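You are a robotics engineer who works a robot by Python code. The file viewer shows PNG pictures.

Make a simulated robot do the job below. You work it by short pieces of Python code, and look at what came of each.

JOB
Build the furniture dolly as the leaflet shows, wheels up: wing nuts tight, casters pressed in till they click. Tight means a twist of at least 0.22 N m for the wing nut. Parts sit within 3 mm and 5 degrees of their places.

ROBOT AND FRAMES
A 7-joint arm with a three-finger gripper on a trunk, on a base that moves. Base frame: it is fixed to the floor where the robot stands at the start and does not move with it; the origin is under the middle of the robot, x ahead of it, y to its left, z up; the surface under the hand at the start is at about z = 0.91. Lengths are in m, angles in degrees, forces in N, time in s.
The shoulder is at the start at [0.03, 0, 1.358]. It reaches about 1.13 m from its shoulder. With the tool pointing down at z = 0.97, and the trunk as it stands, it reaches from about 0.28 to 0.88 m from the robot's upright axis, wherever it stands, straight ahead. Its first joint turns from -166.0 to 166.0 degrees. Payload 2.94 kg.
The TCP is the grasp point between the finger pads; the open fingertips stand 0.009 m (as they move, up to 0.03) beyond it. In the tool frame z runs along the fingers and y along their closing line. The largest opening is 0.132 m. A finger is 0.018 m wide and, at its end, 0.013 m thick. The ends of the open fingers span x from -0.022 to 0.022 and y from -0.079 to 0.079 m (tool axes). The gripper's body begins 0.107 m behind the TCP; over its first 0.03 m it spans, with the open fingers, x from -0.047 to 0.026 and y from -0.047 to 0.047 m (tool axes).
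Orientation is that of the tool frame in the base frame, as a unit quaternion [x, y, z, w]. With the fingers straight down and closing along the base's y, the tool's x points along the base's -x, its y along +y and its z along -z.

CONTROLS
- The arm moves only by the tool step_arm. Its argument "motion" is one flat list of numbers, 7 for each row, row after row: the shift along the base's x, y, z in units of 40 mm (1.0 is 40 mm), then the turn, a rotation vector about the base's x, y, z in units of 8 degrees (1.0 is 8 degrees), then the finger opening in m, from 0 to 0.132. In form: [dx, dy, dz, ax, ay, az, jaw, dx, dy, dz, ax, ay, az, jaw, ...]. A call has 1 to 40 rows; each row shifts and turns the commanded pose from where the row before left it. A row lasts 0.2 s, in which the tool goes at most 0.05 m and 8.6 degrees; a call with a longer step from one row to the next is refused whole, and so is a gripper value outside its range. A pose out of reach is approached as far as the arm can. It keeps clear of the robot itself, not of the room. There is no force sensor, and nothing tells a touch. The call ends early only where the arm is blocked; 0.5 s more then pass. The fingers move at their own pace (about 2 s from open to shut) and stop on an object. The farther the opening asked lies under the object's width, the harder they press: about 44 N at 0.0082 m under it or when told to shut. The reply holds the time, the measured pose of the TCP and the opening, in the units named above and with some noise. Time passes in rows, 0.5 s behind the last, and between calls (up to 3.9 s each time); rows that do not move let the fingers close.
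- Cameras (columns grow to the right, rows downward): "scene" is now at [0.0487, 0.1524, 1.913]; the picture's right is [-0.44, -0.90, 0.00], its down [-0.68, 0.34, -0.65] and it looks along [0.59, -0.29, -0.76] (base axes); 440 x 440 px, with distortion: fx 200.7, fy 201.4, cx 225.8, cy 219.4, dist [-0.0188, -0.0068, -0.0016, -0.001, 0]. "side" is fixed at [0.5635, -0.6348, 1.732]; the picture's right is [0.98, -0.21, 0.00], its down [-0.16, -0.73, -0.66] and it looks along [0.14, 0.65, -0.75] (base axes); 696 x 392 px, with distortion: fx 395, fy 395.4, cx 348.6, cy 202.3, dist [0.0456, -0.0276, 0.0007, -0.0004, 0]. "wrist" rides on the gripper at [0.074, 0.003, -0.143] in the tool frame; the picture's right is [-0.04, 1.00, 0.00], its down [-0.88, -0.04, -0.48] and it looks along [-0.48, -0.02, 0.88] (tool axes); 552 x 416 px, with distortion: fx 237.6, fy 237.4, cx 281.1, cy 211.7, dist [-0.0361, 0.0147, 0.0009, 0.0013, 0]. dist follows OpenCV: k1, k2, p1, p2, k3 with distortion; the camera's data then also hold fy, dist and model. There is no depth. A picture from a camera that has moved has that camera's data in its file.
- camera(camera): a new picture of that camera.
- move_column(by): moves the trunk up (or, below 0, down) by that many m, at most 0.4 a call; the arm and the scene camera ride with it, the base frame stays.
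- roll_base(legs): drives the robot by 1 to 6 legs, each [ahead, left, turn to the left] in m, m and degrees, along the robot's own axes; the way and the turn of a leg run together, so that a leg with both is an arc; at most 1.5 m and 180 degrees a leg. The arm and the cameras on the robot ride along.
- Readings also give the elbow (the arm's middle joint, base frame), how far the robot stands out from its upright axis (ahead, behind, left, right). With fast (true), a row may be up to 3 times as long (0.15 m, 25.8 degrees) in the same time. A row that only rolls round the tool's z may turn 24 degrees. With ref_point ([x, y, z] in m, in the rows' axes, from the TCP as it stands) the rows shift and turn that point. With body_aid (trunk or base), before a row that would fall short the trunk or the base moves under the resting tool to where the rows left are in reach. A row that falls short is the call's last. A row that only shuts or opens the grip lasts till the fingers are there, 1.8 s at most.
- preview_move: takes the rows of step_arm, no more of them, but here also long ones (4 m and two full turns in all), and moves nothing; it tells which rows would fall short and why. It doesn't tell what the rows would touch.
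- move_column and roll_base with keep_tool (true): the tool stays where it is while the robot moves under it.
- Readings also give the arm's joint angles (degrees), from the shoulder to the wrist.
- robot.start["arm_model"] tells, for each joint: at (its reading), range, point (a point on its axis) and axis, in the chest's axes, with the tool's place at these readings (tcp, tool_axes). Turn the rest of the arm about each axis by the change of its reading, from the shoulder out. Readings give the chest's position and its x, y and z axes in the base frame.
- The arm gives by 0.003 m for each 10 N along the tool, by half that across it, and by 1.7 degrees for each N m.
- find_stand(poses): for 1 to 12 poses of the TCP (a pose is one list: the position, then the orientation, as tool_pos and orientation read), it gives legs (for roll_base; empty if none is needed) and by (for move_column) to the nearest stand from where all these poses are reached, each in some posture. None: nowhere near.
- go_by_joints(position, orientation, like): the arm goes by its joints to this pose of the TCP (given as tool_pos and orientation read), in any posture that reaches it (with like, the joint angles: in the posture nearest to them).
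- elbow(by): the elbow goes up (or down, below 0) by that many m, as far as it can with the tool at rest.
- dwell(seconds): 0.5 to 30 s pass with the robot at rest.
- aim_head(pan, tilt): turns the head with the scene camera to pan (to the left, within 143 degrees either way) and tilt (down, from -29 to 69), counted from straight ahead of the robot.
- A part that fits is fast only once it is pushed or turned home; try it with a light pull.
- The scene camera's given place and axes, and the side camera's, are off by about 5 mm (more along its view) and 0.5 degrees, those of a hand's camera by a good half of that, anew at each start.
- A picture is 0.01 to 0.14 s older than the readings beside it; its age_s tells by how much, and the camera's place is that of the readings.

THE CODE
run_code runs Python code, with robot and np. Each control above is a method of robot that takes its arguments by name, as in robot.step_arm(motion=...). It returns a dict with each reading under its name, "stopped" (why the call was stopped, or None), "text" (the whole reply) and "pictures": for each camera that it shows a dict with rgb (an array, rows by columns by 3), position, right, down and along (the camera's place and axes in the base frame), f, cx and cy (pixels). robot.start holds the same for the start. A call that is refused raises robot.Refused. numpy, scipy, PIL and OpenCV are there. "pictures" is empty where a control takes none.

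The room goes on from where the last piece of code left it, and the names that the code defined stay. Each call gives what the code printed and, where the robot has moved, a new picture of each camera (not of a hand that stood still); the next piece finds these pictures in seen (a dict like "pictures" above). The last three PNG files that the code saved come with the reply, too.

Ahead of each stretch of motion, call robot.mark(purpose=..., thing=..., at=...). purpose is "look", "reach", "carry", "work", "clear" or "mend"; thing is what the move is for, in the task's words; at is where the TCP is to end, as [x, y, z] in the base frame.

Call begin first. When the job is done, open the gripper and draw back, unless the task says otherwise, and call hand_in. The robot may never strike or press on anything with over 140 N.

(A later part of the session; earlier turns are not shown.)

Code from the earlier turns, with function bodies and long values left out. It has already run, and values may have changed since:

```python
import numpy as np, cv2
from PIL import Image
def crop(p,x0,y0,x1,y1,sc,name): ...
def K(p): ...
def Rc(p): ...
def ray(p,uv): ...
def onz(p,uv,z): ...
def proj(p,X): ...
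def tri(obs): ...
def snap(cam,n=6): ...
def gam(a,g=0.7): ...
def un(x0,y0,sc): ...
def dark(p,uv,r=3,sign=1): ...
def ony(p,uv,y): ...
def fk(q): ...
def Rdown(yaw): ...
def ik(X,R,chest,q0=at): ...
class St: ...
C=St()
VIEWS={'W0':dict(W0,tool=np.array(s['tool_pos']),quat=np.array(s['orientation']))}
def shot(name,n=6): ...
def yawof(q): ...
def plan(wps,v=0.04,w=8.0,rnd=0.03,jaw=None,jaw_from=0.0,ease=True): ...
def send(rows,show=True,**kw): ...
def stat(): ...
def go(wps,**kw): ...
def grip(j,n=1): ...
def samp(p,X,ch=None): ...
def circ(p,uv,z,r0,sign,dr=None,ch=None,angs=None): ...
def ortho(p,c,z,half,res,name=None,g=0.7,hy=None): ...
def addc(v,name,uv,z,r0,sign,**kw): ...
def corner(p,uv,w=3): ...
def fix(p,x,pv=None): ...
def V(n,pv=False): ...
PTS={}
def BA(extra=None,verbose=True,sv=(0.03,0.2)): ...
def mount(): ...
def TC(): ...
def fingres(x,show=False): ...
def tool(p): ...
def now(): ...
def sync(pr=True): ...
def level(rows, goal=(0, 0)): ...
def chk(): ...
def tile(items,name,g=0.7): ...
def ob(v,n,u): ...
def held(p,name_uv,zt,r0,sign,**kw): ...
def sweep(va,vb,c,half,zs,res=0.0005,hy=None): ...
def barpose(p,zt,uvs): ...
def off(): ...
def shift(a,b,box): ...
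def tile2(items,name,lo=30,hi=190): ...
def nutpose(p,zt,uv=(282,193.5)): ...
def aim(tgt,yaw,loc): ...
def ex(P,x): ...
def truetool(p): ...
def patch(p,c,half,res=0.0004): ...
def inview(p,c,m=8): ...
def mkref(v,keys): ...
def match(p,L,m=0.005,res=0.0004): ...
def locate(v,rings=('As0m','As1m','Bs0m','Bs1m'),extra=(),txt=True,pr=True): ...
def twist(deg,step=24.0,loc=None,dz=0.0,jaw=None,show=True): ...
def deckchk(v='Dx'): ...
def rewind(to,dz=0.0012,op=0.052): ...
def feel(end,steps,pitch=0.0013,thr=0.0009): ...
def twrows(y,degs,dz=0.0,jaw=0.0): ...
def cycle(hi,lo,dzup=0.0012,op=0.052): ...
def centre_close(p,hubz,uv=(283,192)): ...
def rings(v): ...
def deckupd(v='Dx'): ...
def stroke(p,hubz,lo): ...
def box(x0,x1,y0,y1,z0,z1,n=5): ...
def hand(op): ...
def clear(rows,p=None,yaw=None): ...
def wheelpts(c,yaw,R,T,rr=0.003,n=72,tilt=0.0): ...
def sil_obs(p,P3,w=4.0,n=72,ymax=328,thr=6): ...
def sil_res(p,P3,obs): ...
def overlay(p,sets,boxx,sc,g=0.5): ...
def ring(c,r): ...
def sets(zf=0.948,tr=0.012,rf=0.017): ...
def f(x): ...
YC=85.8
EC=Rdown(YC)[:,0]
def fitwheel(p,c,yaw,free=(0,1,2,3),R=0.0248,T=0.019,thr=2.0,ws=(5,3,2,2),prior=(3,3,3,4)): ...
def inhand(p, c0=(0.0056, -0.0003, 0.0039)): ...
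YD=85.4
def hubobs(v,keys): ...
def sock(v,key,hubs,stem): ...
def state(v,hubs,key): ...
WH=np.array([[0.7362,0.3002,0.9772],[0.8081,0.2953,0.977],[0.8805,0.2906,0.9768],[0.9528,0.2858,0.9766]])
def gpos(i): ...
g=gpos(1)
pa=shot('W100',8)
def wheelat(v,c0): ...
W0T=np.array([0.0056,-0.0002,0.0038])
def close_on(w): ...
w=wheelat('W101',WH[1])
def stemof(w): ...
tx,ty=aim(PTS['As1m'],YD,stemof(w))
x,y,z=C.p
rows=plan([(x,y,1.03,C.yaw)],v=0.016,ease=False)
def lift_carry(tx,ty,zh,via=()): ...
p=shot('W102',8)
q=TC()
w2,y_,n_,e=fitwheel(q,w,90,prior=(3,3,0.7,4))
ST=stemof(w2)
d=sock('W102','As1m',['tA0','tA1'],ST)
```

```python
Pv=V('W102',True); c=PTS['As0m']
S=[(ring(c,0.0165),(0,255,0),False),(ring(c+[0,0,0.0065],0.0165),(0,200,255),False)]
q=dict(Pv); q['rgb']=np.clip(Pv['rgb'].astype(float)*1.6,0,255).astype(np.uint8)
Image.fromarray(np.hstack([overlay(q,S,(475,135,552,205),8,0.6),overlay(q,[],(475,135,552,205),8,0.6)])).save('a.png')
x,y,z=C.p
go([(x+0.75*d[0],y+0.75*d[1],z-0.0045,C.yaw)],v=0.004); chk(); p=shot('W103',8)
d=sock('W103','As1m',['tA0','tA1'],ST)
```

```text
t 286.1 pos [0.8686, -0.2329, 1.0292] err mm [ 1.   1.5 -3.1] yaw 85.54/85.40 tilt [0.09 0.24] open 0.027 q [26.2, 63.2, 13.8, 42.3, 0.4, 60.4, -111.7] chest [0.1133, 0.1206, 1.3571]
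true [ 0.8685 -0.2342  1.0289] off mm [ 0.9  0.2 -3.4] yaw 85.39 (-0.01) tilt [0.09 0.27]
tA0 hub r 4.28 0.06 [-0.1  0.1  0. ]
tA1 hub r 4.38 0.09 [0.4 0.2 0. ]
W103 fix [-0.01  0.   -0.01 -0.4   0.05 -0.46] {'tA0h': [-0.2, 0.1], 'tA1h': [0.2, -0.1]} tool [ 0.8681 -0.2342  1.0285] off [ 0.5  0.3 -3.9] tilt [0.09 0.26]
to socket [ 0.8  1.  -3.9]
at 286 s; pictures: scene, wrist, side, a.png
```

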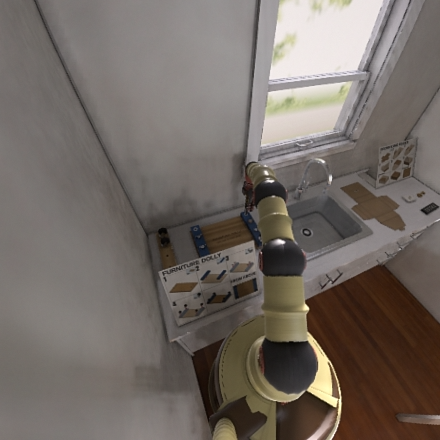

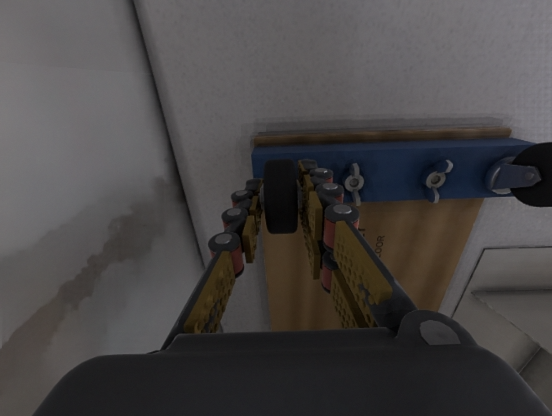

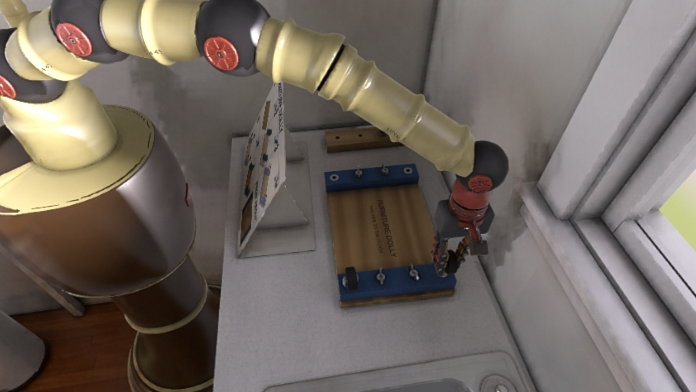

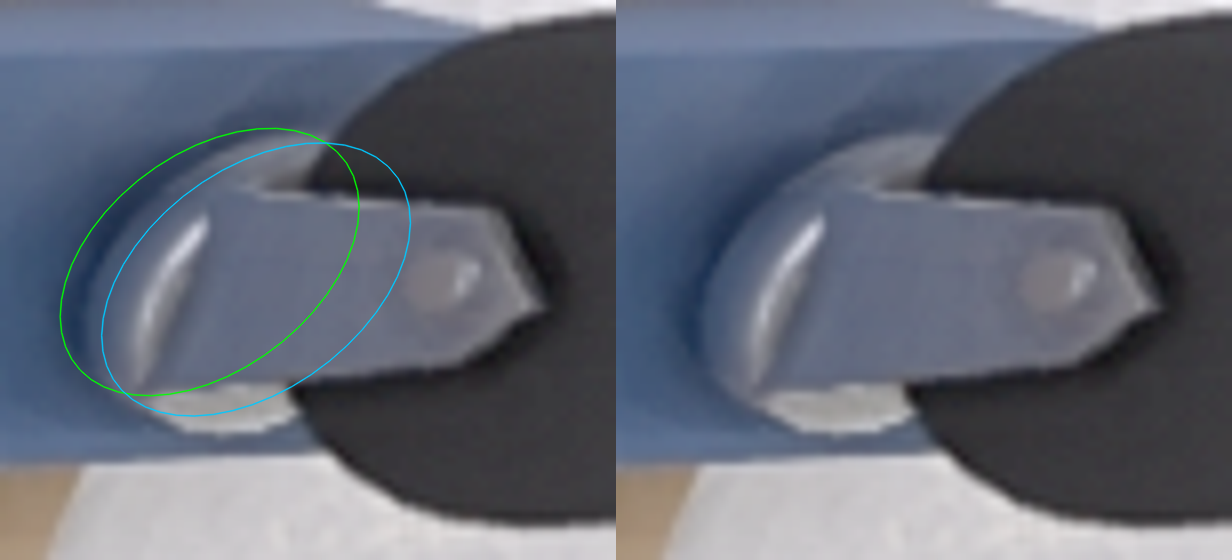

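```python
VIEWS['D8']=snap('side',14); D8=V('D8')
stems=WH[:,:2]-0.012*EC[:2]
hs_=[dark(VIEWS['D8'],u,3) for u in((336.9,137.2),(359.5,135))]
print('side ring check',{k:((c-PTS[k][:2])*1000).round(1) for k,c in rings('D8').items()})
for z in(0.936,0.938,0.940,0.942):
    a=[((onz(D8,u,z)[:2]-stems[i])*1000).round(1) for i,u in enumerate(hs_)]
    u,rr,e,c=circ(V('W100'),(367.4,187.6),z,0.0055,1,angs=np.arange(0,181,10.))
    print(z,'side',a,'W100',((c[:2]-stems[0])*1000).round(1),round(rr*1000,2))
for i in(1,2,3):
    c,y_,n_,e=fitwheel(V('W100'),WH[i],-4,prior=(3,3,3,4)); print(i,c.round(4),((c-WH[i])*1000).round(1),n_,round(e,2))
Pv=V('W100'); q=dict(Pv); q['rgb']=np.clip(Pv['rgb'].astype(float)*2.2,0,255).astype(np.uint8)
c=np.r_[stems[3]+[-0.001,0],0.9385]; S=[(ring(c,0.0165),(0,255,0),False),(ring(c+[0,0,0.0065],0.0165),(0,200,255),False)]
Image.fromarray(np.hstack([overlay(q,S,(70,170,147,240),8,0.6),overlay(q,[],(70,170,147,240),8,0.6)])).save('a.png')
```

```text
side ring check {'Bs0m': array([-0. ,  0.5]), 'Bs1m': array([0.1, 0.5])}
0.936 side [array([0.4, 2.5]), array([0.9, 2.9])] W100 [-3.5  3.5] 3.58
0.938 side [array([0. , 0.1]), array([0.3, 0.5])] W100 [-2.8  2.5] 3.54
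0.94 side [array([-0.4, -2.3]), array([-0.3, -1.9])] W100 [-2.1  1.6] 3.5
0.942 side [array([-0.9, -4.7]), array([-0.9, -4.3])] W100 [-1.4  0.6] 3.46
1 [0.8071 0.2952 0.9779] [-1.  -0.1  0.9] 59 0.25
2 [0.879  0.2906 0.9775] [-1.5 -0.   0.7] 65 0.11
3 [0.951  0.2858 0.9775] [-1.8  0.   0.9] 63 0.12
at 286 s; pictures: a.png
```

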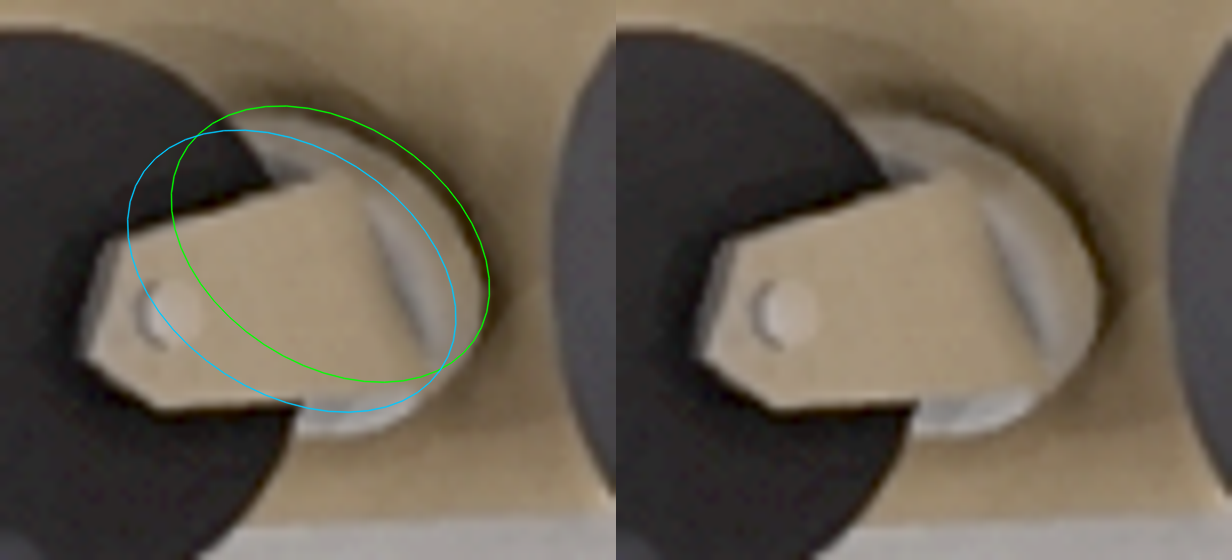

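```python
x,y,z=C.p
send([[0.5*d[0]/.04,0.5*d[1]/.04,-0.002/.04,0,0,0,0],[0,0,-0.004/.04,0,0,0,0],[0,0,-0.005/.04,0,0,0,0]],show=False)
state.c=w2; state('W104',['tA0','tA1'],'As1m')
robot.mark(purpose='work',thing='second caster (press it in till it clicks)',at=[C.p[0],C.p[1],1.002])
if now()[0][2]-C.p[2]<0.0005:
    x,y,z=C.p
    send(plan([(x,y,1.0095,C.yaw)],v=0.006),show=False); state('W105',['tA0','tA1'],'As1m')
    for k in range(3):
        send([[0,0,-0.0035/.04,0,0,0,0]],show=False); state('W106%d'%k,['tA0','tA1'],'As1m')
```

```text
W104 cmd z 1.0213 tool z 1.0261 (read 1.0266) off [-0.2 -0.8  4.8] tilt [0.31 0.29] wheel in tool [ 4.6 -0.1  4.4] -0.2 0.39 wheel [ 0.8676 -0.2393  1.0217] rel socket [ -2.1 -13.8  62.5] open 0.027 chest [0.1123, 0.1213, 1.3569]
at 287 s; pictures: scene, wrist, side
```

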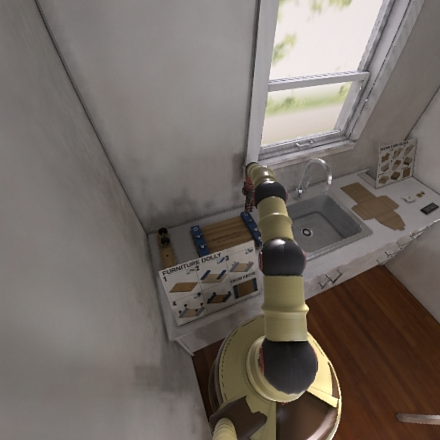

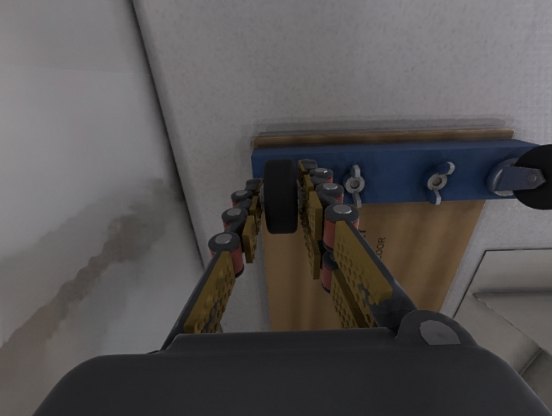

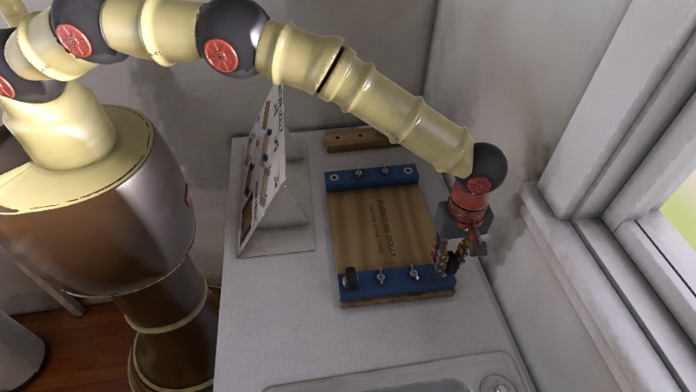

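```python
robot.mark(purpose='mend',thing='second caster (stem caught on the socket rim)',at=[C.p[0]+0.0008,C.p[1]+0.0014,1.02])
send([[0,0,0.005/.04,0,0,0,0],[0.0003/.04,0.0005/.04,0.0015/.04,0,0,0,0],[0.0004/.04,0.0008/.04,0,0,0,0,0]],show=False); state('W105',['tA0','tA1'],'As1m')
```

```text
W105 cmd z 1.0278 tool z 1.0249 (read 1.0261) off [-0.3 -0.  -2.9] tilt [0.03 0.27] wheel in tool [ 4.6 -0.2  4.4] -0.1 0.36 wheel [ 0.8682 -0.2372  1.0204] rel socket [ -1.6 -11.6  61.3] open 0.027 chest [0.1137, 0.1194, 1.3579]
at 288 s; pictures: scene, wrist, side
```

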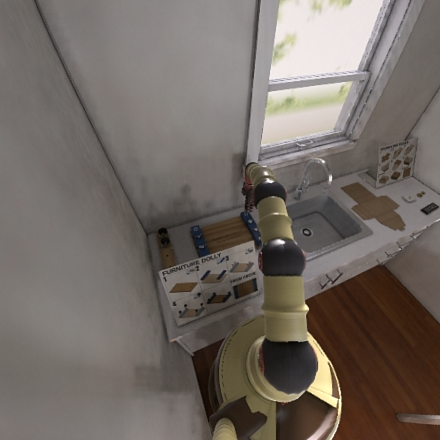

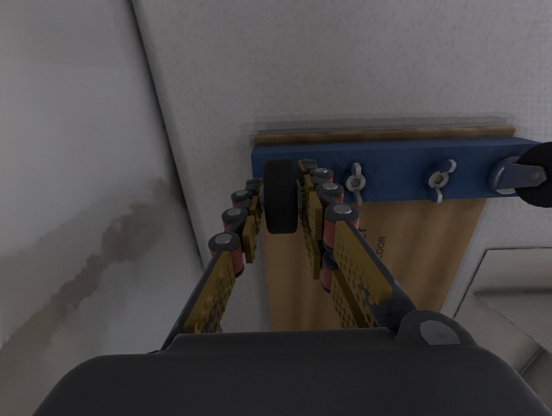

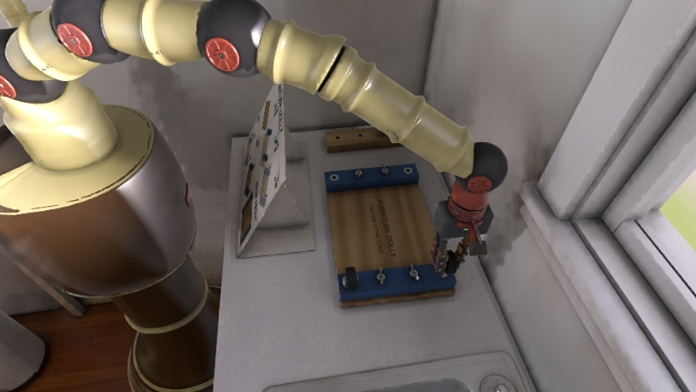

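```python
robot.mark(purpose='work',thing='second caster (press it in till it clicks)',at=[C.p[0],C.p[1],1.002])
send([[0,0,-0.003/.04,0,0,0,0],[0,0,-0.004/.04,0,0,0,0]],show=False); state('W106',['tA0','tA1'],'As1m')
if now()[0][2]<1.0235:
    x,y,z=C.p
    send(plan([(x,y,1.0085,C.yaw)],v=0.006),show=False); state('W107',['tA0','tA1'],'As1m')
    for k in range(3):
        send([[0,0,-0.004/.04,0,0,0,0]],show=False); state('W108%d'%k,['tA0','tA1'],'As1m')
```

```text
W106 cmd z 1.0208 tool z 1.0180 (read 1.0185) off [-0.8  0.4 -2.8] tilt [0.31 0.28] wheel in tool [ 4.7 -0.   4.1] 0.2 0.46 wheel [ 0.8676 -0.2368  1.0139] rel socket [ -2.1 -11.3  54.7] open 0.027 chest [0.1139, 0.1193, 1.358]
W107 cmd z 1.0085 tool z 1.0055 (read 1.0056) off [-0.6 -0.1 -3. ] tilt [0.17 0.36] wheel in tool [5.2 0.1 3.5] 1.1 0.37 wheel [ 0.8676 -0.2379  1.0019] rel socket [ -2.1 -12.3  42.7] open 0.027 chest [0.1137, 0.1193, 1.3579]
W1080 cmd z 1.0045 tool z 1.0035 (read 1.0045) off [-0.3 -0.4 -1. ] tilt [0.12 0.35] wheel in tool [5.  0.1 3.8] 1.1 0.32 wheel [ 0.8679 -0.238   0.9997] rel socket [ -1.8 -12.5  40.5] open 0.027 chest [0.1133, 0.1195, 1.358]
W1081 cmd z 1.0005 tool z 1.0018 (read 1.0017) off [-0.2  0.5  1.3] tilt [0.11 0.17] wheel in tool [ 5.2 -0.   3.4] 1.5 0.35 wheel [ 0.868  -0.2373  0.9984] rel socket [ -1.7 -11.7  39.3] open 0.027 chest [0.1134, 0.1199, 1.3574]
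W1082 cmd z 0.9965 tool z 1.0018 (read 1.0017) off [-0.2  0.5  5.3] tilt [0.08 0.19] wheel in tool [5.1 0.  3.6] 1.2 0.33 wheel [ 0.868  -0.2372  0.9982] rel socket [ -1.7 -11.6  39. ] open 0.027 chest [0.1098, 0.122, 1.3581]
at 291 s; pictures: scene, wrist, side
```

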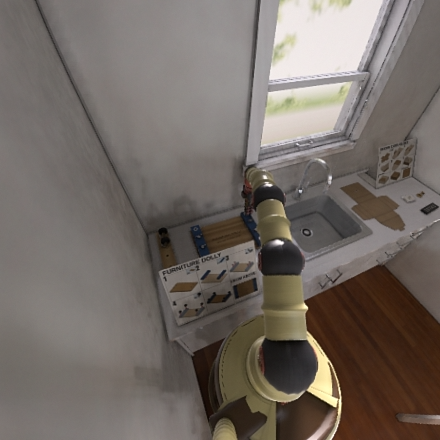

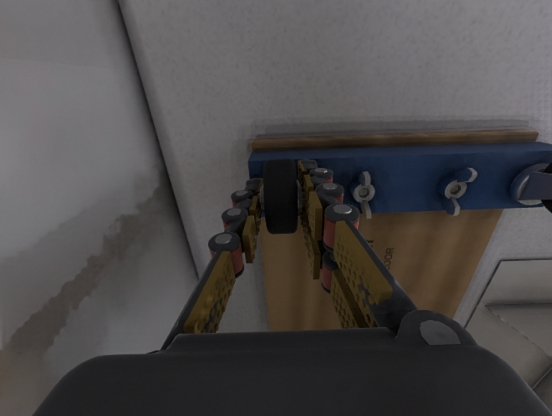

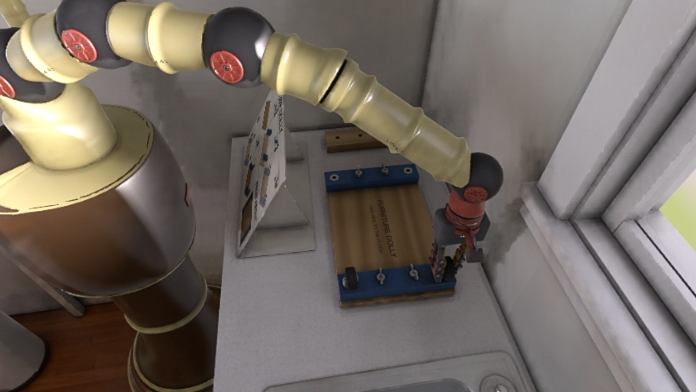

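```python
robot.mark(purpose='work',thing='second caster: light pull check',at=[float(C.p[0]),float(C.p[1]),1.011])
state('W109',['tA0','tA1'],'As1m')
send([[0,0,0.008/.04,0,0,0,0.0],[0,0,0.0065/.04,0,0,0,0.0]])
state('W110',['tA0','tA1'],'As1m')
print(shift(VIEWS['W109'],VIEWS['W110'],(345,170,385,220)))
from PIL import Image
Image.fromarray(np.hstack([VIEWS['W109']['rgb'],VIEWS['W110']['rgb']]).astype(np.uint8)).save('a.png')
```

```text
W109 cmd z 0.9965 tool z 1.0018 (read 1.0017) off [-0.2  0.5  5.3] tilt [0.08 0.19] wheel in tool [5.2 0.  3.4] 1.4 0.35 wheel [ 0.868  -0.2373  0.9983] rel socket [ -1.7 -11.7  39.1] open 0.027 chest [0.1098, 0.122, 1.3581]
t 291.8 pos [0.8698, -0.232, 1.0025] err mm [ 1.1  0.6 -8.5] yaw 85.54/85.40 tilt [0.09 0.24] open 0.027 q [26.0, 64.8, 14.3, 41.8, 0.4, 58.6, -111.6] chest [0.1143, 0.1194, 1.3559]
W110 cmd z 1.0110 tool z 1.0018 (read 1.0017) off [-0.2  0.5 -9.2] tilt [0.1  0.17] wheel in tool [ 5.1 -0.   3.5] 1.5 0.36 wheel [ 0.868  -0.2372  0.9983] rel socket [ -1.7 -11.7  39.1] open 0.027 chest [0.1143, 0.1194, 1.3559]
(array([-0.02, -0.03], dtype=float32), 1.0)
at 292 s; pictures: scene, wrist, side, a.png
```

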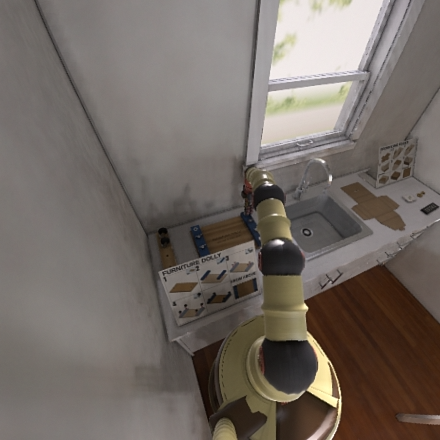

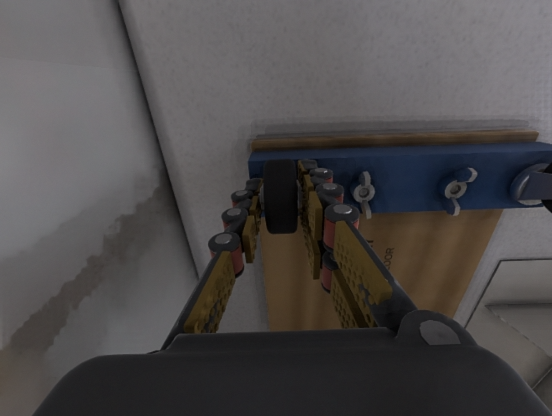

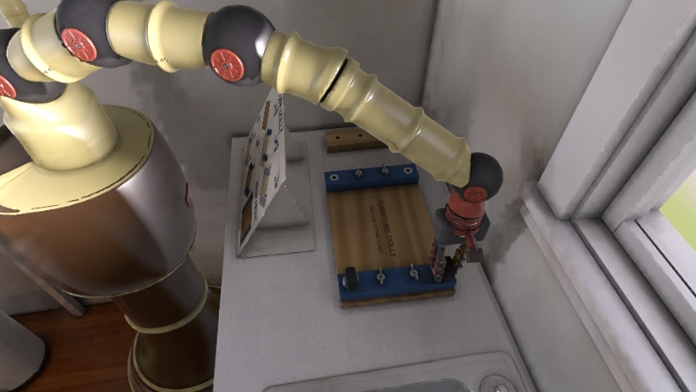

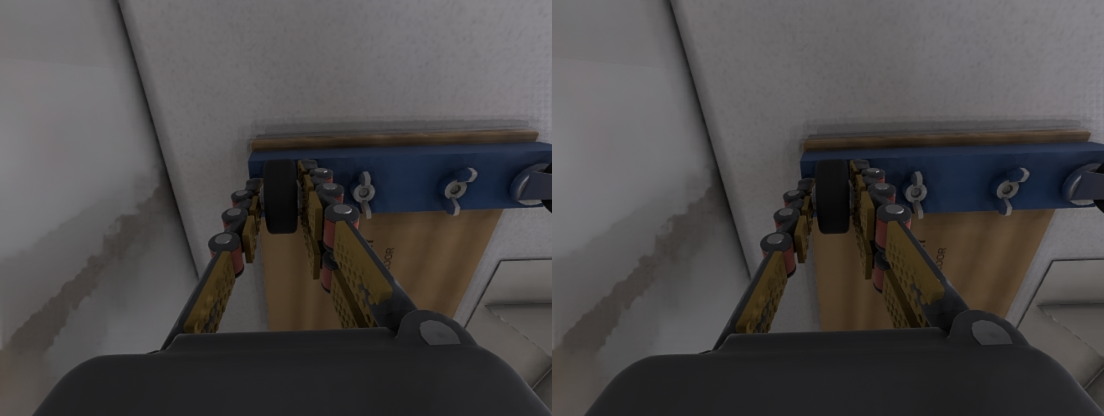

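```python
send([[0,0,0.004/.04,0,0,0,0.0]])
state('W111',['tA0','tA1'],'As1m'); chk()
print(shift(VIEWS['W109'],VIEWS['W111'],(345,170,385,220)), shift(VIEWS['W109'],VIEWS['W111'],(480,250,550,330)))
```

```text
t 292.4 pos [0.8668, -0.2328, 1.0155] err mm [-1.9 -0.2  0.5] yaw 85.38/85.40 tilt [ 0.32 -0.01] open 0.027 q [26.1, 63.6, 14.4, 42.5, 0.4, 58.7, -111.6] chest [0.1122, 0.1213, 1.3576]
W111 cmd z 1.0150 tool z 1.0145 (read 1.0157) off [-1.   0.5 -0.5] tilt [0.38 0.02] wheel in tool [ 9.2  0.  -2. ] 1.8 0.34 wheel [ 0.8669 -0.2413  1.0164] rel socket [ -2.8 -15.7  57.3] open 0.027 chest [0.1122, 0.1213, 1.3576]
true [ 0.8667 -0.2321  1.0157] off mm [-1.9  0.5  0.7] yaw 85.36 (-0.04) tilt [0.38 0.02]
(array([-5.18, -6.1 ], dtype=float32), 0.82) (array([ 3.53, -5.34], dtype=float32), 0.76)
at 292 s; pictures: scene, wrist, side
```

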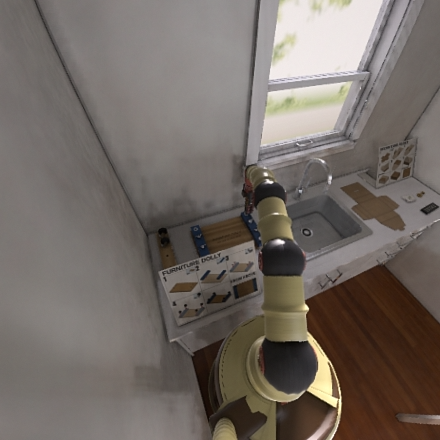

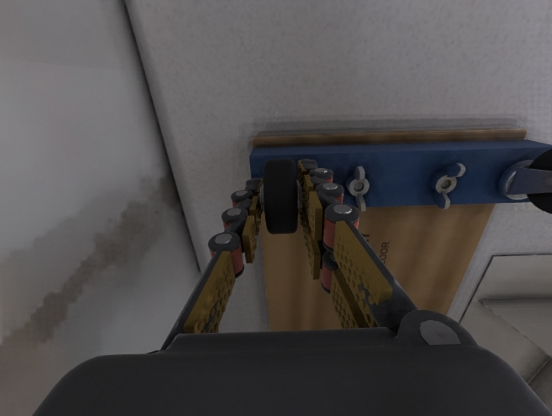

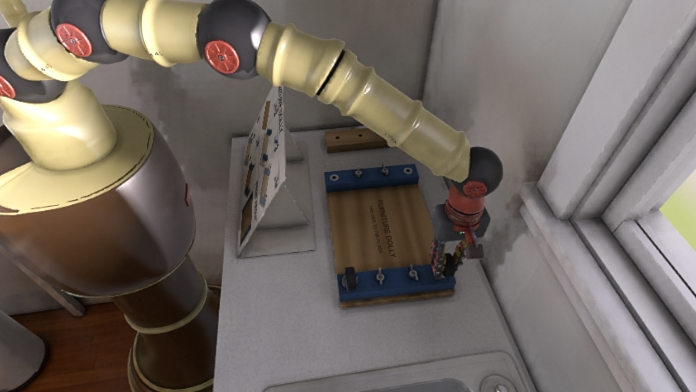

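```python
print('wheel shift in hand',shift(VIEWS['W110'],VIEWS['W111'],(268,180,294,236)))
robot.mark(purpose='mend',thing='second caster: lift clear and press home again',at=[float(C.p[0]),float(C.p[1]),1.002])
send([[0,0,0.010/.04,0,0,0,0.0],[0,0,0.007/.04,0,0,0,0.0]]); chk()
w2=np.array([0.0052,0.0,0.0034]); state.c=w2.copy()
state('W112',['tA0','tA1'],'As1m')
print('ST',ST)
d=sock('W112','As1m',['tA0','tA1'],ST)
Image.fromarray(np.hstack([cv2.resize(gam(VIEWS[v]['rgb'])[120:280,200:400].astype(np.uint8),None,fx=3,fy=3,interpolation=cv2.INTER_CUBIC) for v in ('W110','W112')])).save('a.png')
```

```text
wheel shift in hand (array([-0.02, -0.02], dtype=float32), 1.0)
t 293.3 pos [0.8686, -0.2316, 1.0285] err mm [-0.1  1.  -3.5] yaw 85.38/85.40 tilt [-0.07  0.25] open 0.027 q [26.1, 63.1, 13.8, 42.5, 0.4, 60.3, -111.6] chest [0.1133, 0.1199, 1.3559]
true [ 0.8675 -0.232   1.029 ] off mm [-1.2  0.6 -3. ] yaw 85.43 (0.03) tilt [-0.01  0.34]
W112 cmd z 1.0320 tool z 1.0282 (read 1.0290) off [-0.1  0.7 -3.8] tilt [-0.01  0.34] wheel in tool [ 4.6 -0.2  4.4] -0.2 0.36 wheel [ 0.8684 -0.2364  1.0239] rel socket [ -1.3 -10.9  64.7] open 0.027 chest [0.1133, 0.1199, 1.3559]
ST [-0.00730041 -0.00012135  0.06543387]
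tA0 hub r 4.23 0.11 [-1.9  0.4  0. ]
tA1 hub r 4.37 0.07 [-1.3  0.2  0. ]
W112 fix [-0.01 -0.05 -0.01  0.96  0.12 -0.77] {'tA0h': [-0.1, -0.1], 'tA1h': [0.1, 0.1]} tool [ 0.8686 -0.2319  1.0282] off [-0.1  0.7 -3.8] tilt [0.04 0.33]
to socket [ 0.4 -1.3 -3.7]
at 293 s; pictures: scene, wrist, side, a.png
```

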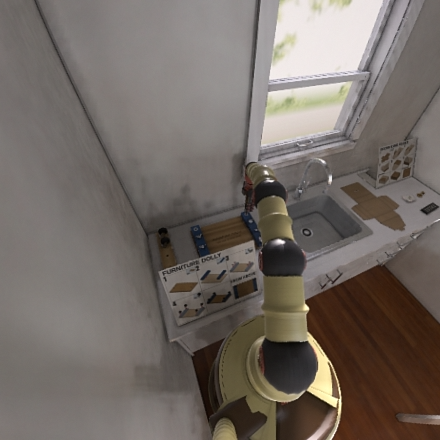

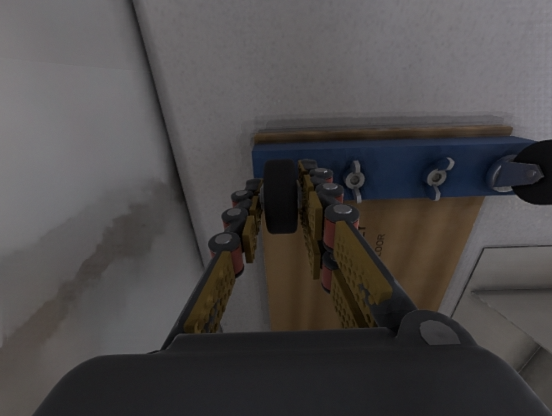

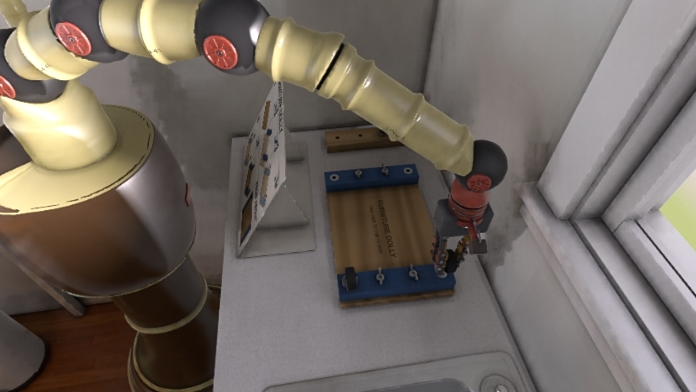

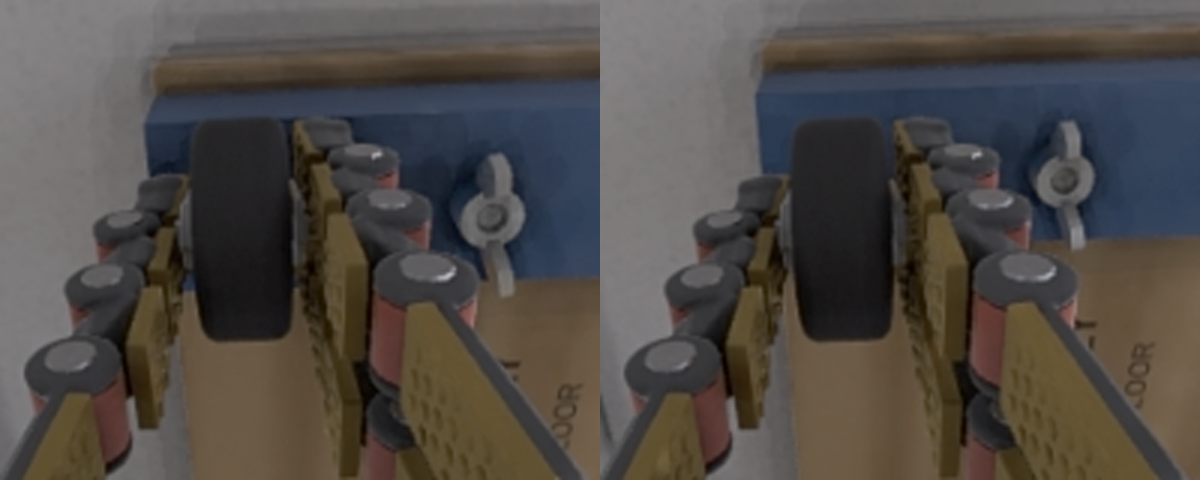

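```python
send([[0,-0.0003/.04,-0.005/.04,0,0,0,0.0],[0,0,-0.007/.04,0,0,0,0.0]])
state.c=w2.copy(); state('W113',['tA0','tA1'],'As1m')
tz=now()[0][2]
if tz<1.0215:
    send([[0,0,-0.008/.04,0,0,0,0.0],[0,0,-0.008/.04,0,0,0,0.0]])
    state.c=w2.copy(); state('W114',['tA0','tA1'],'As1m')
```

```text
t 294.0 pos [0.8682, -0.2329, 1.0182] err mm [-0.5 -0.  -1.8] yaw 85.38/85.40 tilt [-0.07  0.25] open 0.027 q [26.1, 63.8, 14.0, 42.2, 0.3, 59.7, -111.6] chest [0.1136, 0.1196, 1.3559]
W113 cmd z 1.0200 tool z 1.0180 (read 1.0187) off [-0.1  0.7 -2. ] tilt [0.06 0.25] wheel in tool [ 4.5 -0.2  4.5] 0.2 0.47 wheel [ 0.8684 -0.2367  1.0135] rel socket [ -1.3 -11.1  54.4] open 0.027 chest [0.1136, 0.1196, 1.3559]
t 294.8 pos [0.8675, -0.2335, 1.002] err mm [-1.2 -0.6 -2. ] yaw 85.38/85.40 tilt [0.09 0.24] open 0.027 q [26.2, 65.5, 13.9, 41.2, 0.5, 59.1, -111.8] chest [0.1129, 0.1195, 1.3574]
W114 cmd z 1.0040 tool z 1.0017 (read 1.0017) off [-0.5  0.3 -2.3] tilt [0.1  0.31] wheel in tool [5.1 0.1 3.5] 1.5 0.33 wheel [ 0.8678 -0.2376  0.9982] rel socket [ -2.  -12.1  39. ] open 0.027 chest [0.1129, 0.1195, 1.3574]
at 295 s; pictures: scene, wrist, side
```

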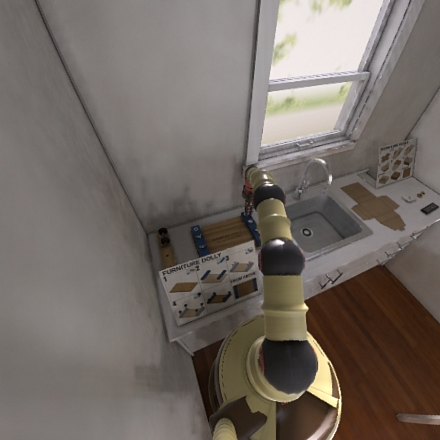

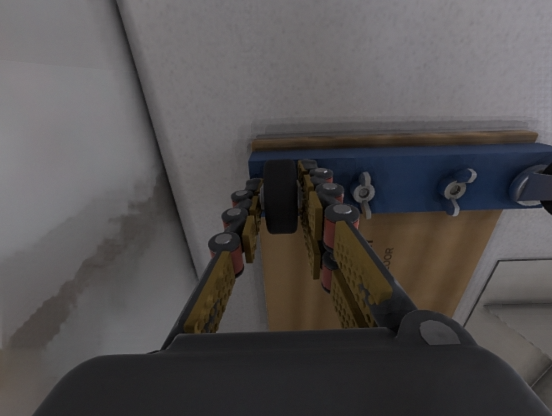

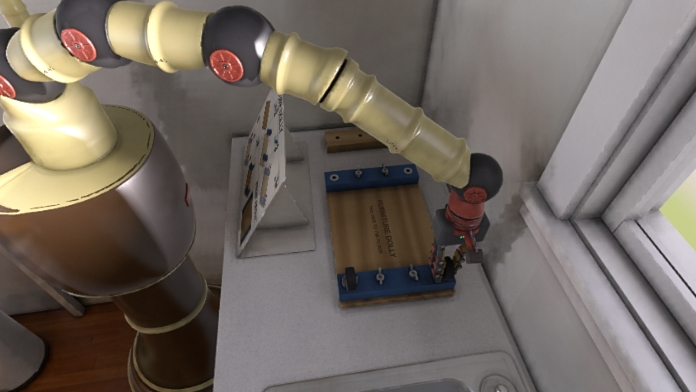

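```python
send([[0,0,-0.007/.04,0,0,0,0.0],[0,0,-0.005/.04,0,0,0,0.0],[0,0,-0.003/.04,0,0,0,0.0]])
state.c=w2.copy(); state('W115',['tA0','tA1'],'As1m')
print('nut',shift(VIEWS['W114'],VIEWS['W115'],(345,170,385,220)),'wheel',shift(VIEWS['W114'],VIEWS['W115'],(268,180,294,236)))
print(C.last['text'])
Image.fromarray(np.hstack([cv2.resize(gam(VIEWS[v]['rgb'])[120:240,432:552].astype(np.uint8),None,fx=5,fy=5,interpolation=cv2.INTER_CUBIC) for v in ('W112',)]+[cv2.resize(gam(snap('side',8)['rgb'])[210:330,330:490].astype(np.uint8),None,fx=5,fy=5,interpolation=cv2.INTER_CUBIC)])).save('a.png')
```

```text
t 295.5 pos [0.8675, -0.2335, 1.002] err mm [-1.2 -0.6 13. ] yaw 85.54/85.40 tilt [-0.07  0.41] open 0.027 q [26.2, 67.4, 12.8, 39.4, 0.5, 60.3, -111.8] chest [0.1068, 0.1228, 1.357]
W115 cmd z 0.9890 tool z 1.0017 (read 1.0017) off [-0.4  0.3 12.7] tilt [0.08 0.33] wheel in tool [5.1 0.1 3.5] 1.1 0.3 wheel [ 0.8677 -0.2376  0.9981] rel socket [ -2.  -12.   38.9] open 0.027 chest [0.1068, 0.1228, 1.357]
nut (array([ 0.02, -0.06], dtype=float32), 0.99) wheel (array([0.01, 0.02], dtype=float32), 1.0)
clock: 295.5
tool_pos: [0.8675, -0.2335, 1.002]
orientation: [-0.679, 0.734, 0.003, 0.002]
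opening: 0.027
joint angles: [26.2, 67.4, 12.8, 39.4, 0.5, 60.3, -111.8]
elbow: [0.5257, -0.0707, 1.4411]
joints allow a turn about the tool's z of: [280.0, -60.0]
trunk travel left (down, up): [-0.422, 0.118]
robot x, y, heading: [0.1036, 0.1207, -0.1]
stands out: [0.824, 0.275, 0.273, 0.454]
chest position: [0.1068, 0.1228, 1.357]
chest axes: [[1.0, 0.0013, -0.0023], [-0.0013, 1.0, -0.0002], [0.0023, 0.0002, 1.0]]
head pan, tilt: [-26.4, 49.0]
at 296 s; pictures: scene, wrist, side, a.png
```

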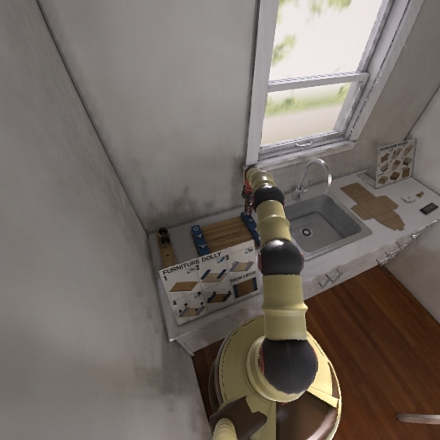

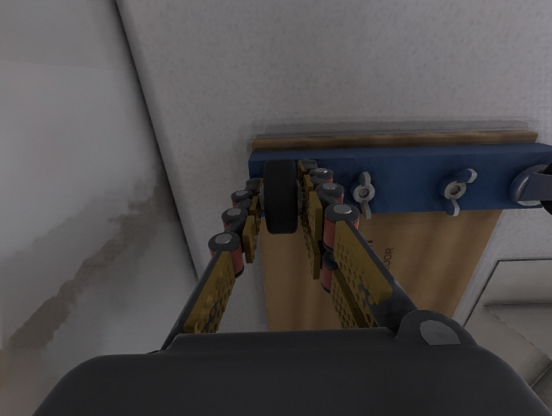

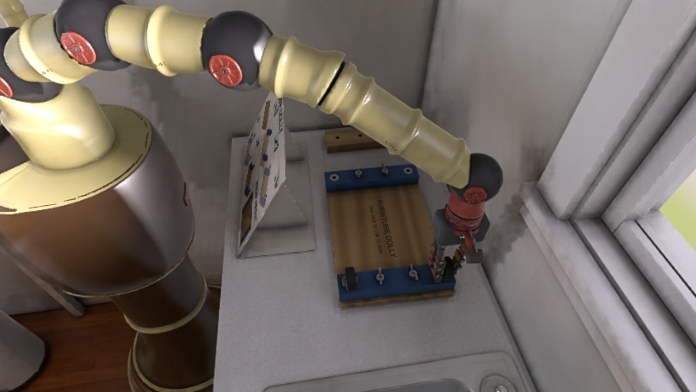

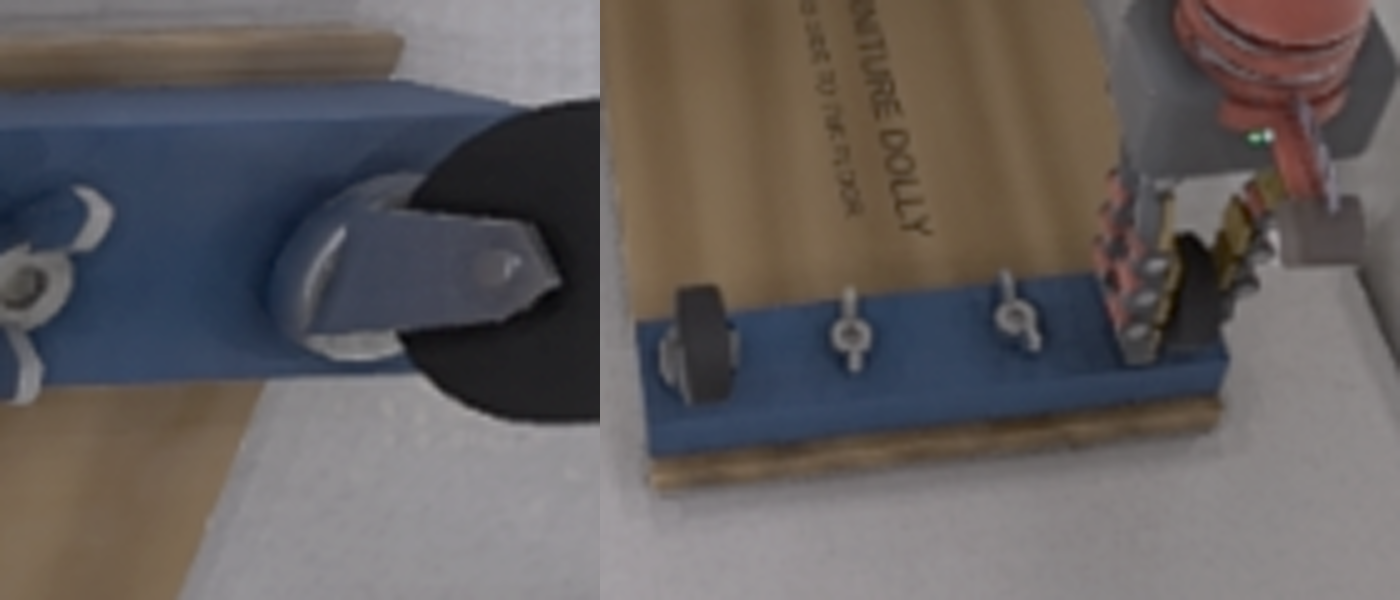

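```python
robot.mark(purpose='work',thing='second caster: light pull check',at=[float(C.p[0]),float(C.p[1]),1.002])
send([[0,0,0.009/.04,0,0,0,0.0],[0,0,0.007/.04,0,0,0,0.0],[0,0,0.0042/.04,0,0,0,0.0]])
state.c=w2.copy(); state('W116',['tA0','tA1'],'As1m')
print('nut',shift(VIEWS['W114'],VIEWS['W116'],(345,170,385,220)),'wheel',shift(VIEWS['W114'],VIEWS['W116'],(268,180,294,236)))
print(C.last['chest axes'])
```

```text
t 296.3 pos [0.8676, -0.2335, 1.002] err mm [-1.1 -0.6 -7.2] yaw 85.46/85.40 tilt [0.09 0.24] open 0.027 q [26.2, 65.4, 13.9, 41.3, 0.5, 59.1, -111.8] chest [0.113, 0.1205, 1.356]
W116 cmd z 1.0092 tool z 1.0017 (read 1.0017) off [-0.4  0.3 -7.5] tilt [0.05 0.31] wheel in tool [5.  0.1 3.6] 1.1 0.31 wheel [ 0.8678 -0.2376  0.9981] rel socket [ -2.  -12.   38.9] open 0.027 chest [0.113, 0.1205, 1.356]
nut (array([-0.02, -0.03], dtype=float32), 0.99) wheel (array([-0., -0.], dtype=float32), 1.0)
[[1.0, 0.0014, -0.0065], [-0.0014, 1.0, 0.0019], [0.0065, -0.0019, 1.0]]
at 296 s; pictures: scene, wrist, side
```

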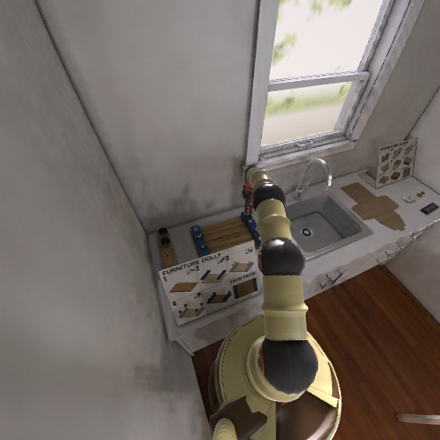

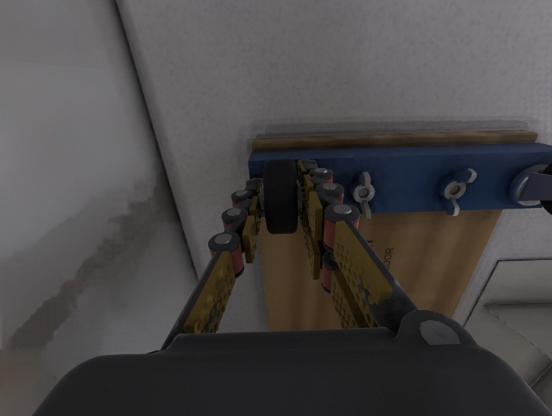

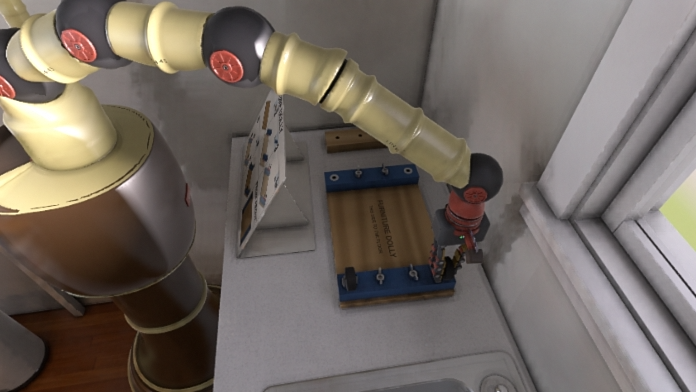

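```python
ks=[k for k in VIEWS if k.startswith('W')]
for k in ks[-32:]:
    p=VIEWS[k]
    try:
        t,R=tool(p); print(k,t.round(4),np.degrees(R[:2,2]).round(2),p.get('tool'))
    except Exception as e: print(k,e)
print([k for k in VIEWS if not k.startswith('W')])
print(robot.start['text'] if 'text' in robot.start else robot.start.keys())
```

```text
W88 [0.7357 0.3059 0.9808] [0.09 0.01] [0.7364 0.3067 0.9809]
W89 [0.7345 0.3058 0.9811] [-0.05 -0.1 ] [0.7359 0.3065 0.9819]
W90 [0.7371 0.3061 1.0318] [ 0.04 -0.18] [0.7376 0.3075 1.032 ]
W91 [ 0.6631 -0.2162  1.034 ] [0.09 0.11] [ 0.6637 -0.2163  1.0335]
W92 [ 0.6608 -0.2125  1.0309] [0.04 0.04] [ 0.6625 -0.2126  1.0313]
W93 [ 0.6619 -0.2141  1.0192] [ 0.   -0.17] [ 0.6633 -0.2146  1.0197]
W93b [ 0.6619 -0.2141  1.0192] [ 0.   -0.17] [ 0.6633 -0.2146  1.0197]
W94 [ 0.6622 -0.215   1.0025] [ 0.01 -0.01] [ 0.6637 -0.2147  1.0023]
W95 [ 0.6622 -0.2151  1.0024] [-0.01  0.02] [ 0.6637 -0.2147  1.0022]
W96 [ 0.6622 -0.2151  1.0024] [-0.01  0.02] [ 0.6637 -0.2147  1.0022]
W97 [ 0.6622 -0.215   1.0025] [-0.07  0.01] [ 0.6637 -0.2147  1.0022]
W98 [ 0.6622 -0.2132  1.0085] [-0.25 -0.37] [ 0.6623 -0.2136  1.0074]
W99 [ 0.6623 -0.2131  1.002 ] [-0.    0.26] [ 0.6625 -0.2128  1.0006]
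W100 [0.8058 0.2991 0.9793] [-0.03  0.25] [0.8065 0.3005 0.9789]
W101 [0.8092 0.3011 0.982 ] [-0.04  0.08] [0.8095 0.3024 0.9814]
W102 [ 0.8699 -0.2306  1.0331] [-0.02  0.24] [ 0.8709 -0.231   1.0332]
W103 [ 0.8685 -0.2342  1.0289] [0.09 0.27] [ 0.8686 -0.2329  1.0292]
W104 [ 0.8683 -0.2345  1.0266] [0.31 0.29] [ 0.8689 -0.234   1.0268]
W105 [ 0.8679 -0.2323  1.0261] [0.03 0.27] [ 0.8691 -0.2329  1.0248]
W106 [ 0.8691 -0.2311  1.0185] [0.31 0.28] [ 0.8691 -0.2304  1.019 ]
W107 [ 0.869  -0.2332  1.0056] [0.17 0.36] [ 0.8684 -0.2331  1.0049]
W1080 [ 0.8678 -0.2334  1.0045] [0.12 0.35] [ 0.8692 -0.233   1.0035]
W1081 [ 0.8683 -0.2326  1.0017] [0.11 0.17] [ 0.8698 -0.232   1.0025]
W1082 [ 0.8684 -0.2326  1.0017] [0.08 0.19] [ 0.8698 -0.232   1.0025]
W109 [ 0.8684 -0.2326  1.0017] [0.08 0.19] [ 0.8698 -0.232   1.0025]
W110 [ 0.8684 -0.2326  1.0017] [0.1  0.17] [ 0.8698 -0.232   1.0025]
W111 [ 0.8667 -0.2321  1.0157] [0.38 0.02] [ 0.8668 -0.2328  1.0155]
W112 [ 0.8675 -0.232   1.029 ] [-0.01  0.34] [ 0.8686 -0.2316  1.0285]
W113 [ 0.8672 -0.2314  1.0187] [0.06 0.25] [ 0.8682 -0.2329  1.0182]
W114 [ 0.8666 -0.2332  1.0017] [0.1  0.31] [ 0.8675 -0.2335  1.002 ]
W115 [ 0.8666 -0.2332  1.0017] [0.08 0.33] [ 0.8675 -0.2335  1.002 ]
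W116 [ 0.8666 -0.2332  1.0017] [0.05 0.31] [ 0.8676 -0.2335  1.002 ]
['D0', 'D1', 'D2', 'D3', 'D4', 'Dx', 'D5', 'D6', 'D7', 'D8']
clock: 0.0
tool_pos: [0.4582, -0.2789, 1.2138]
orientation: [0.0, 1.0, 0.0, -0.001]
opening: 0.1317
joint angles: [33.2, 6.1, 27.3, 101.1, 0.1, 45.4, -33.2]
elbow: [0.1829, -0.0977, 1.7434]
trunk travel left (down, up): [-0.422, 0.118]
robot x, y, heading: [-0.004, -0.0013, 0.1]
stands out: [0.524, 0.27, 0.271, 0.366]
chest position: [0.0044, -0.0014, 1.3562]
chest axes: [[1.0, 0.0, -0.0035], [0.0, 1.0, 0.001], [0.0035, -0.001, 1.0]]
head pan, tilt: [-26.4, 49.0]
at 296 s; pictures: none, as the robot has not moved
```

```python
for i in range(3):
    send([[0,0,0.003/.04,0,0,0,0.0]])
    v='W117%d'%i; state.c=w2.copy(); state(v,['tA0','tA1'],'As1m')
    print('nut',shift(VIEWS['W114'],VIEWS[v],(345,170,385,220)),'nut0',shift(VIEWS['W114'],VIEWS[v],(435,165,485,220)),'wheel',shift(VIEWS['W114'],VIEWS[v],(268,180,294,236)))
    if tool(VIEWS[v])[0][2]>1.0030: break
```

```text
t 296.7 pos [0.8676, -0.2335, 1.002] err mm [ -1.1  -0.6 -10.2] yaw 85.38/85.40 tilt [0.09 0.24] open 0.027 q [26.1, 64.7, 14.3, 42.0, 0.4, 58.6, -111.7] chest [0.1149, 0.1198, 1.3569]
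W1170 cmd z 1.0122 tool z 1.0017 (read 1.0018) off [ -0.4   0.3 -10.5] tilt [0.04 0.31] wheel in tool [5.  0.1 3.6] 1.0 0.32 wheel [ 0.8678 -0.2376  0.998 ] rel socket [ -1.9 -12.   38.9] open 0.027 chest [0.1149, 0.1198, 1.3569]
nut (array([-0.05, -0.04], dtype=float32), 0.99) nut0 (array([ 0.01, -0.08], dtype=float32), 0.99) wheel (array([-0.06, -0.02], dtype=float32), 1.0)
t 297.1 pos [0.8664, -0.2338, 1.0147] err mm [-2.3 -0.9 -0.5] yaw 85.38/85.40 tilt [0.17 0.16] open 0.027 q [26.1, 64.4, 13.9, 41.8, 0.4, 59.5, -111.6] chest [0.1133, 0.1203, 1.3564]
W1171 cmd z 1.0152 tool z 1.0129 (read 1.0148) off [ 0.3  0.  -2.3] tilt [0.04 0.17] wheel in tool [ 8.2  0.  -0.6] 0.6 0.21 wheel [ 0.8683 -0.2411  1.0135] rel socket [ -1.4 -15.5  54.3] open 0.027 chest [0.1133, 0.1203, 1.3564]
nut (array([-3.67, -5.2 ], dtype=float32), 0.84) nut0 (array([-7.85, -5.08], dtype=float32), 0.91) wheel (array([ 0.03, -0.  ], dtype=float32), 1.0)
at 297 s; pictures: scene, wrist, side
```

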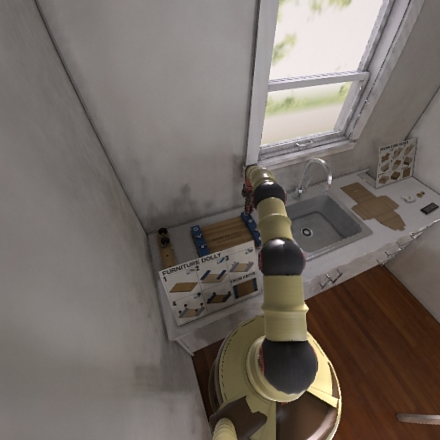

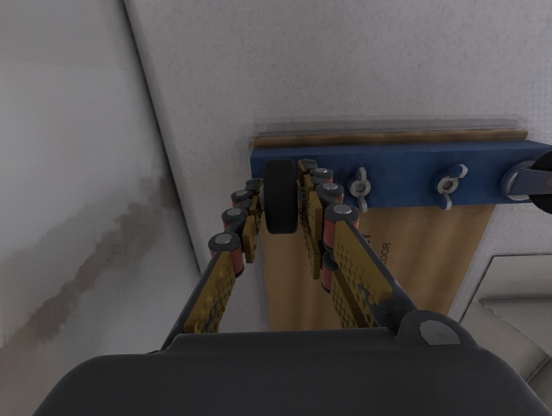

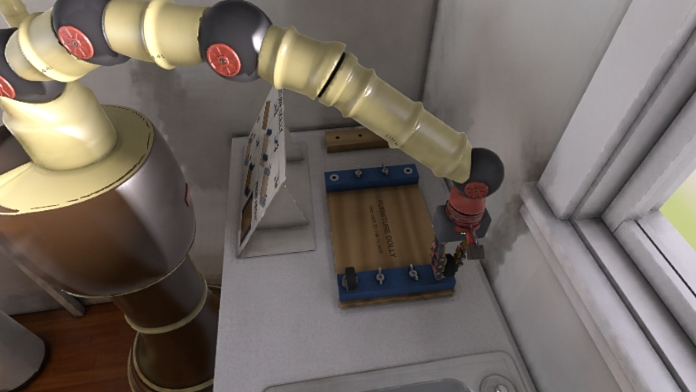

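```python
robot.mark(purpose='mend',thing='second caster: lift clear and press home again',at=[float(C.p[0]),float(C.p[1]),1.002])
send([[0,0,0.010/.04,0,0,0,0.0],[0,0,(1.032-C.p[2]-0.010)/.04,0,0,0,0.0]]); chk()
state.c=w2.copy(); state('W118',['tA0','tA1'],'As1m')
d=sock('W118','As1m',['tA0','tA1'],ST)
old={k:PTS[k].copy() for k in ('As1m','Bs0m','Bs1m')}
VIEWS['D9']=snap('side',8); print(rings('D9'), rings('D8'))
```

```text
t 298.0 pos [0.8678, -0.2323, 1.0284] err mm [-0.9  0.6 -3.6] yaw 85.38/85.40 tilt [0.17 0.16] open 0.027 q [26.1, 62.9, 13.9, 42.8, 0.4, 60.1, -111.6] chest [0.1144, 0.1199, 1.3568]
true [ 0.8661 -0.2319  1.0281] off mm [-2.6  1.  -3.9] yaw 85.24 (-0.16) tilt [0.1  0.19]
W118 cmd z 1.0320 tool z 1.0279 (read 1.0281) off [-0.9  1.1 -4.1] tilt [0.1  0.19] wheel in tool [ 4.5 -0.2  4.4] -0.1 0.34 wheel [ 0.8676 -0.2362  1.0234] rel socket [ -2.2 -10.7  64.3] open 0.027 chest [0.1144, 0.1199, 1.3568]
tA0 hub r 4.22 0.1 [-2.   0.2  0. ]
tA1 hub r 4.33 0.08 [-1.9 -0.2  0. ]
W118 fix [ 0.   -0.06  0.    1.53  0.17 -0.29] {'tA0h': [-0.0, -0.2], 'tA1h': [-0.1, 0.2]} tool [ 0.8678 -0.2318  1.0279] off [-0.9  1.1 -4.1] tilt [0.16 0.19]
to socket [ 1.  -1.3 -3.3]
{'Bs0m': array([0.69061099, 0.12219564]), 'Bs1m': array([0.89736675, 0.10435259])} {'Bs0m': array([0.6906252 , 0.12229667]), 'Bs1m': array([0.89765121, 0.10516053])}
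at 298 s; pictures: scene, wrist, side
```

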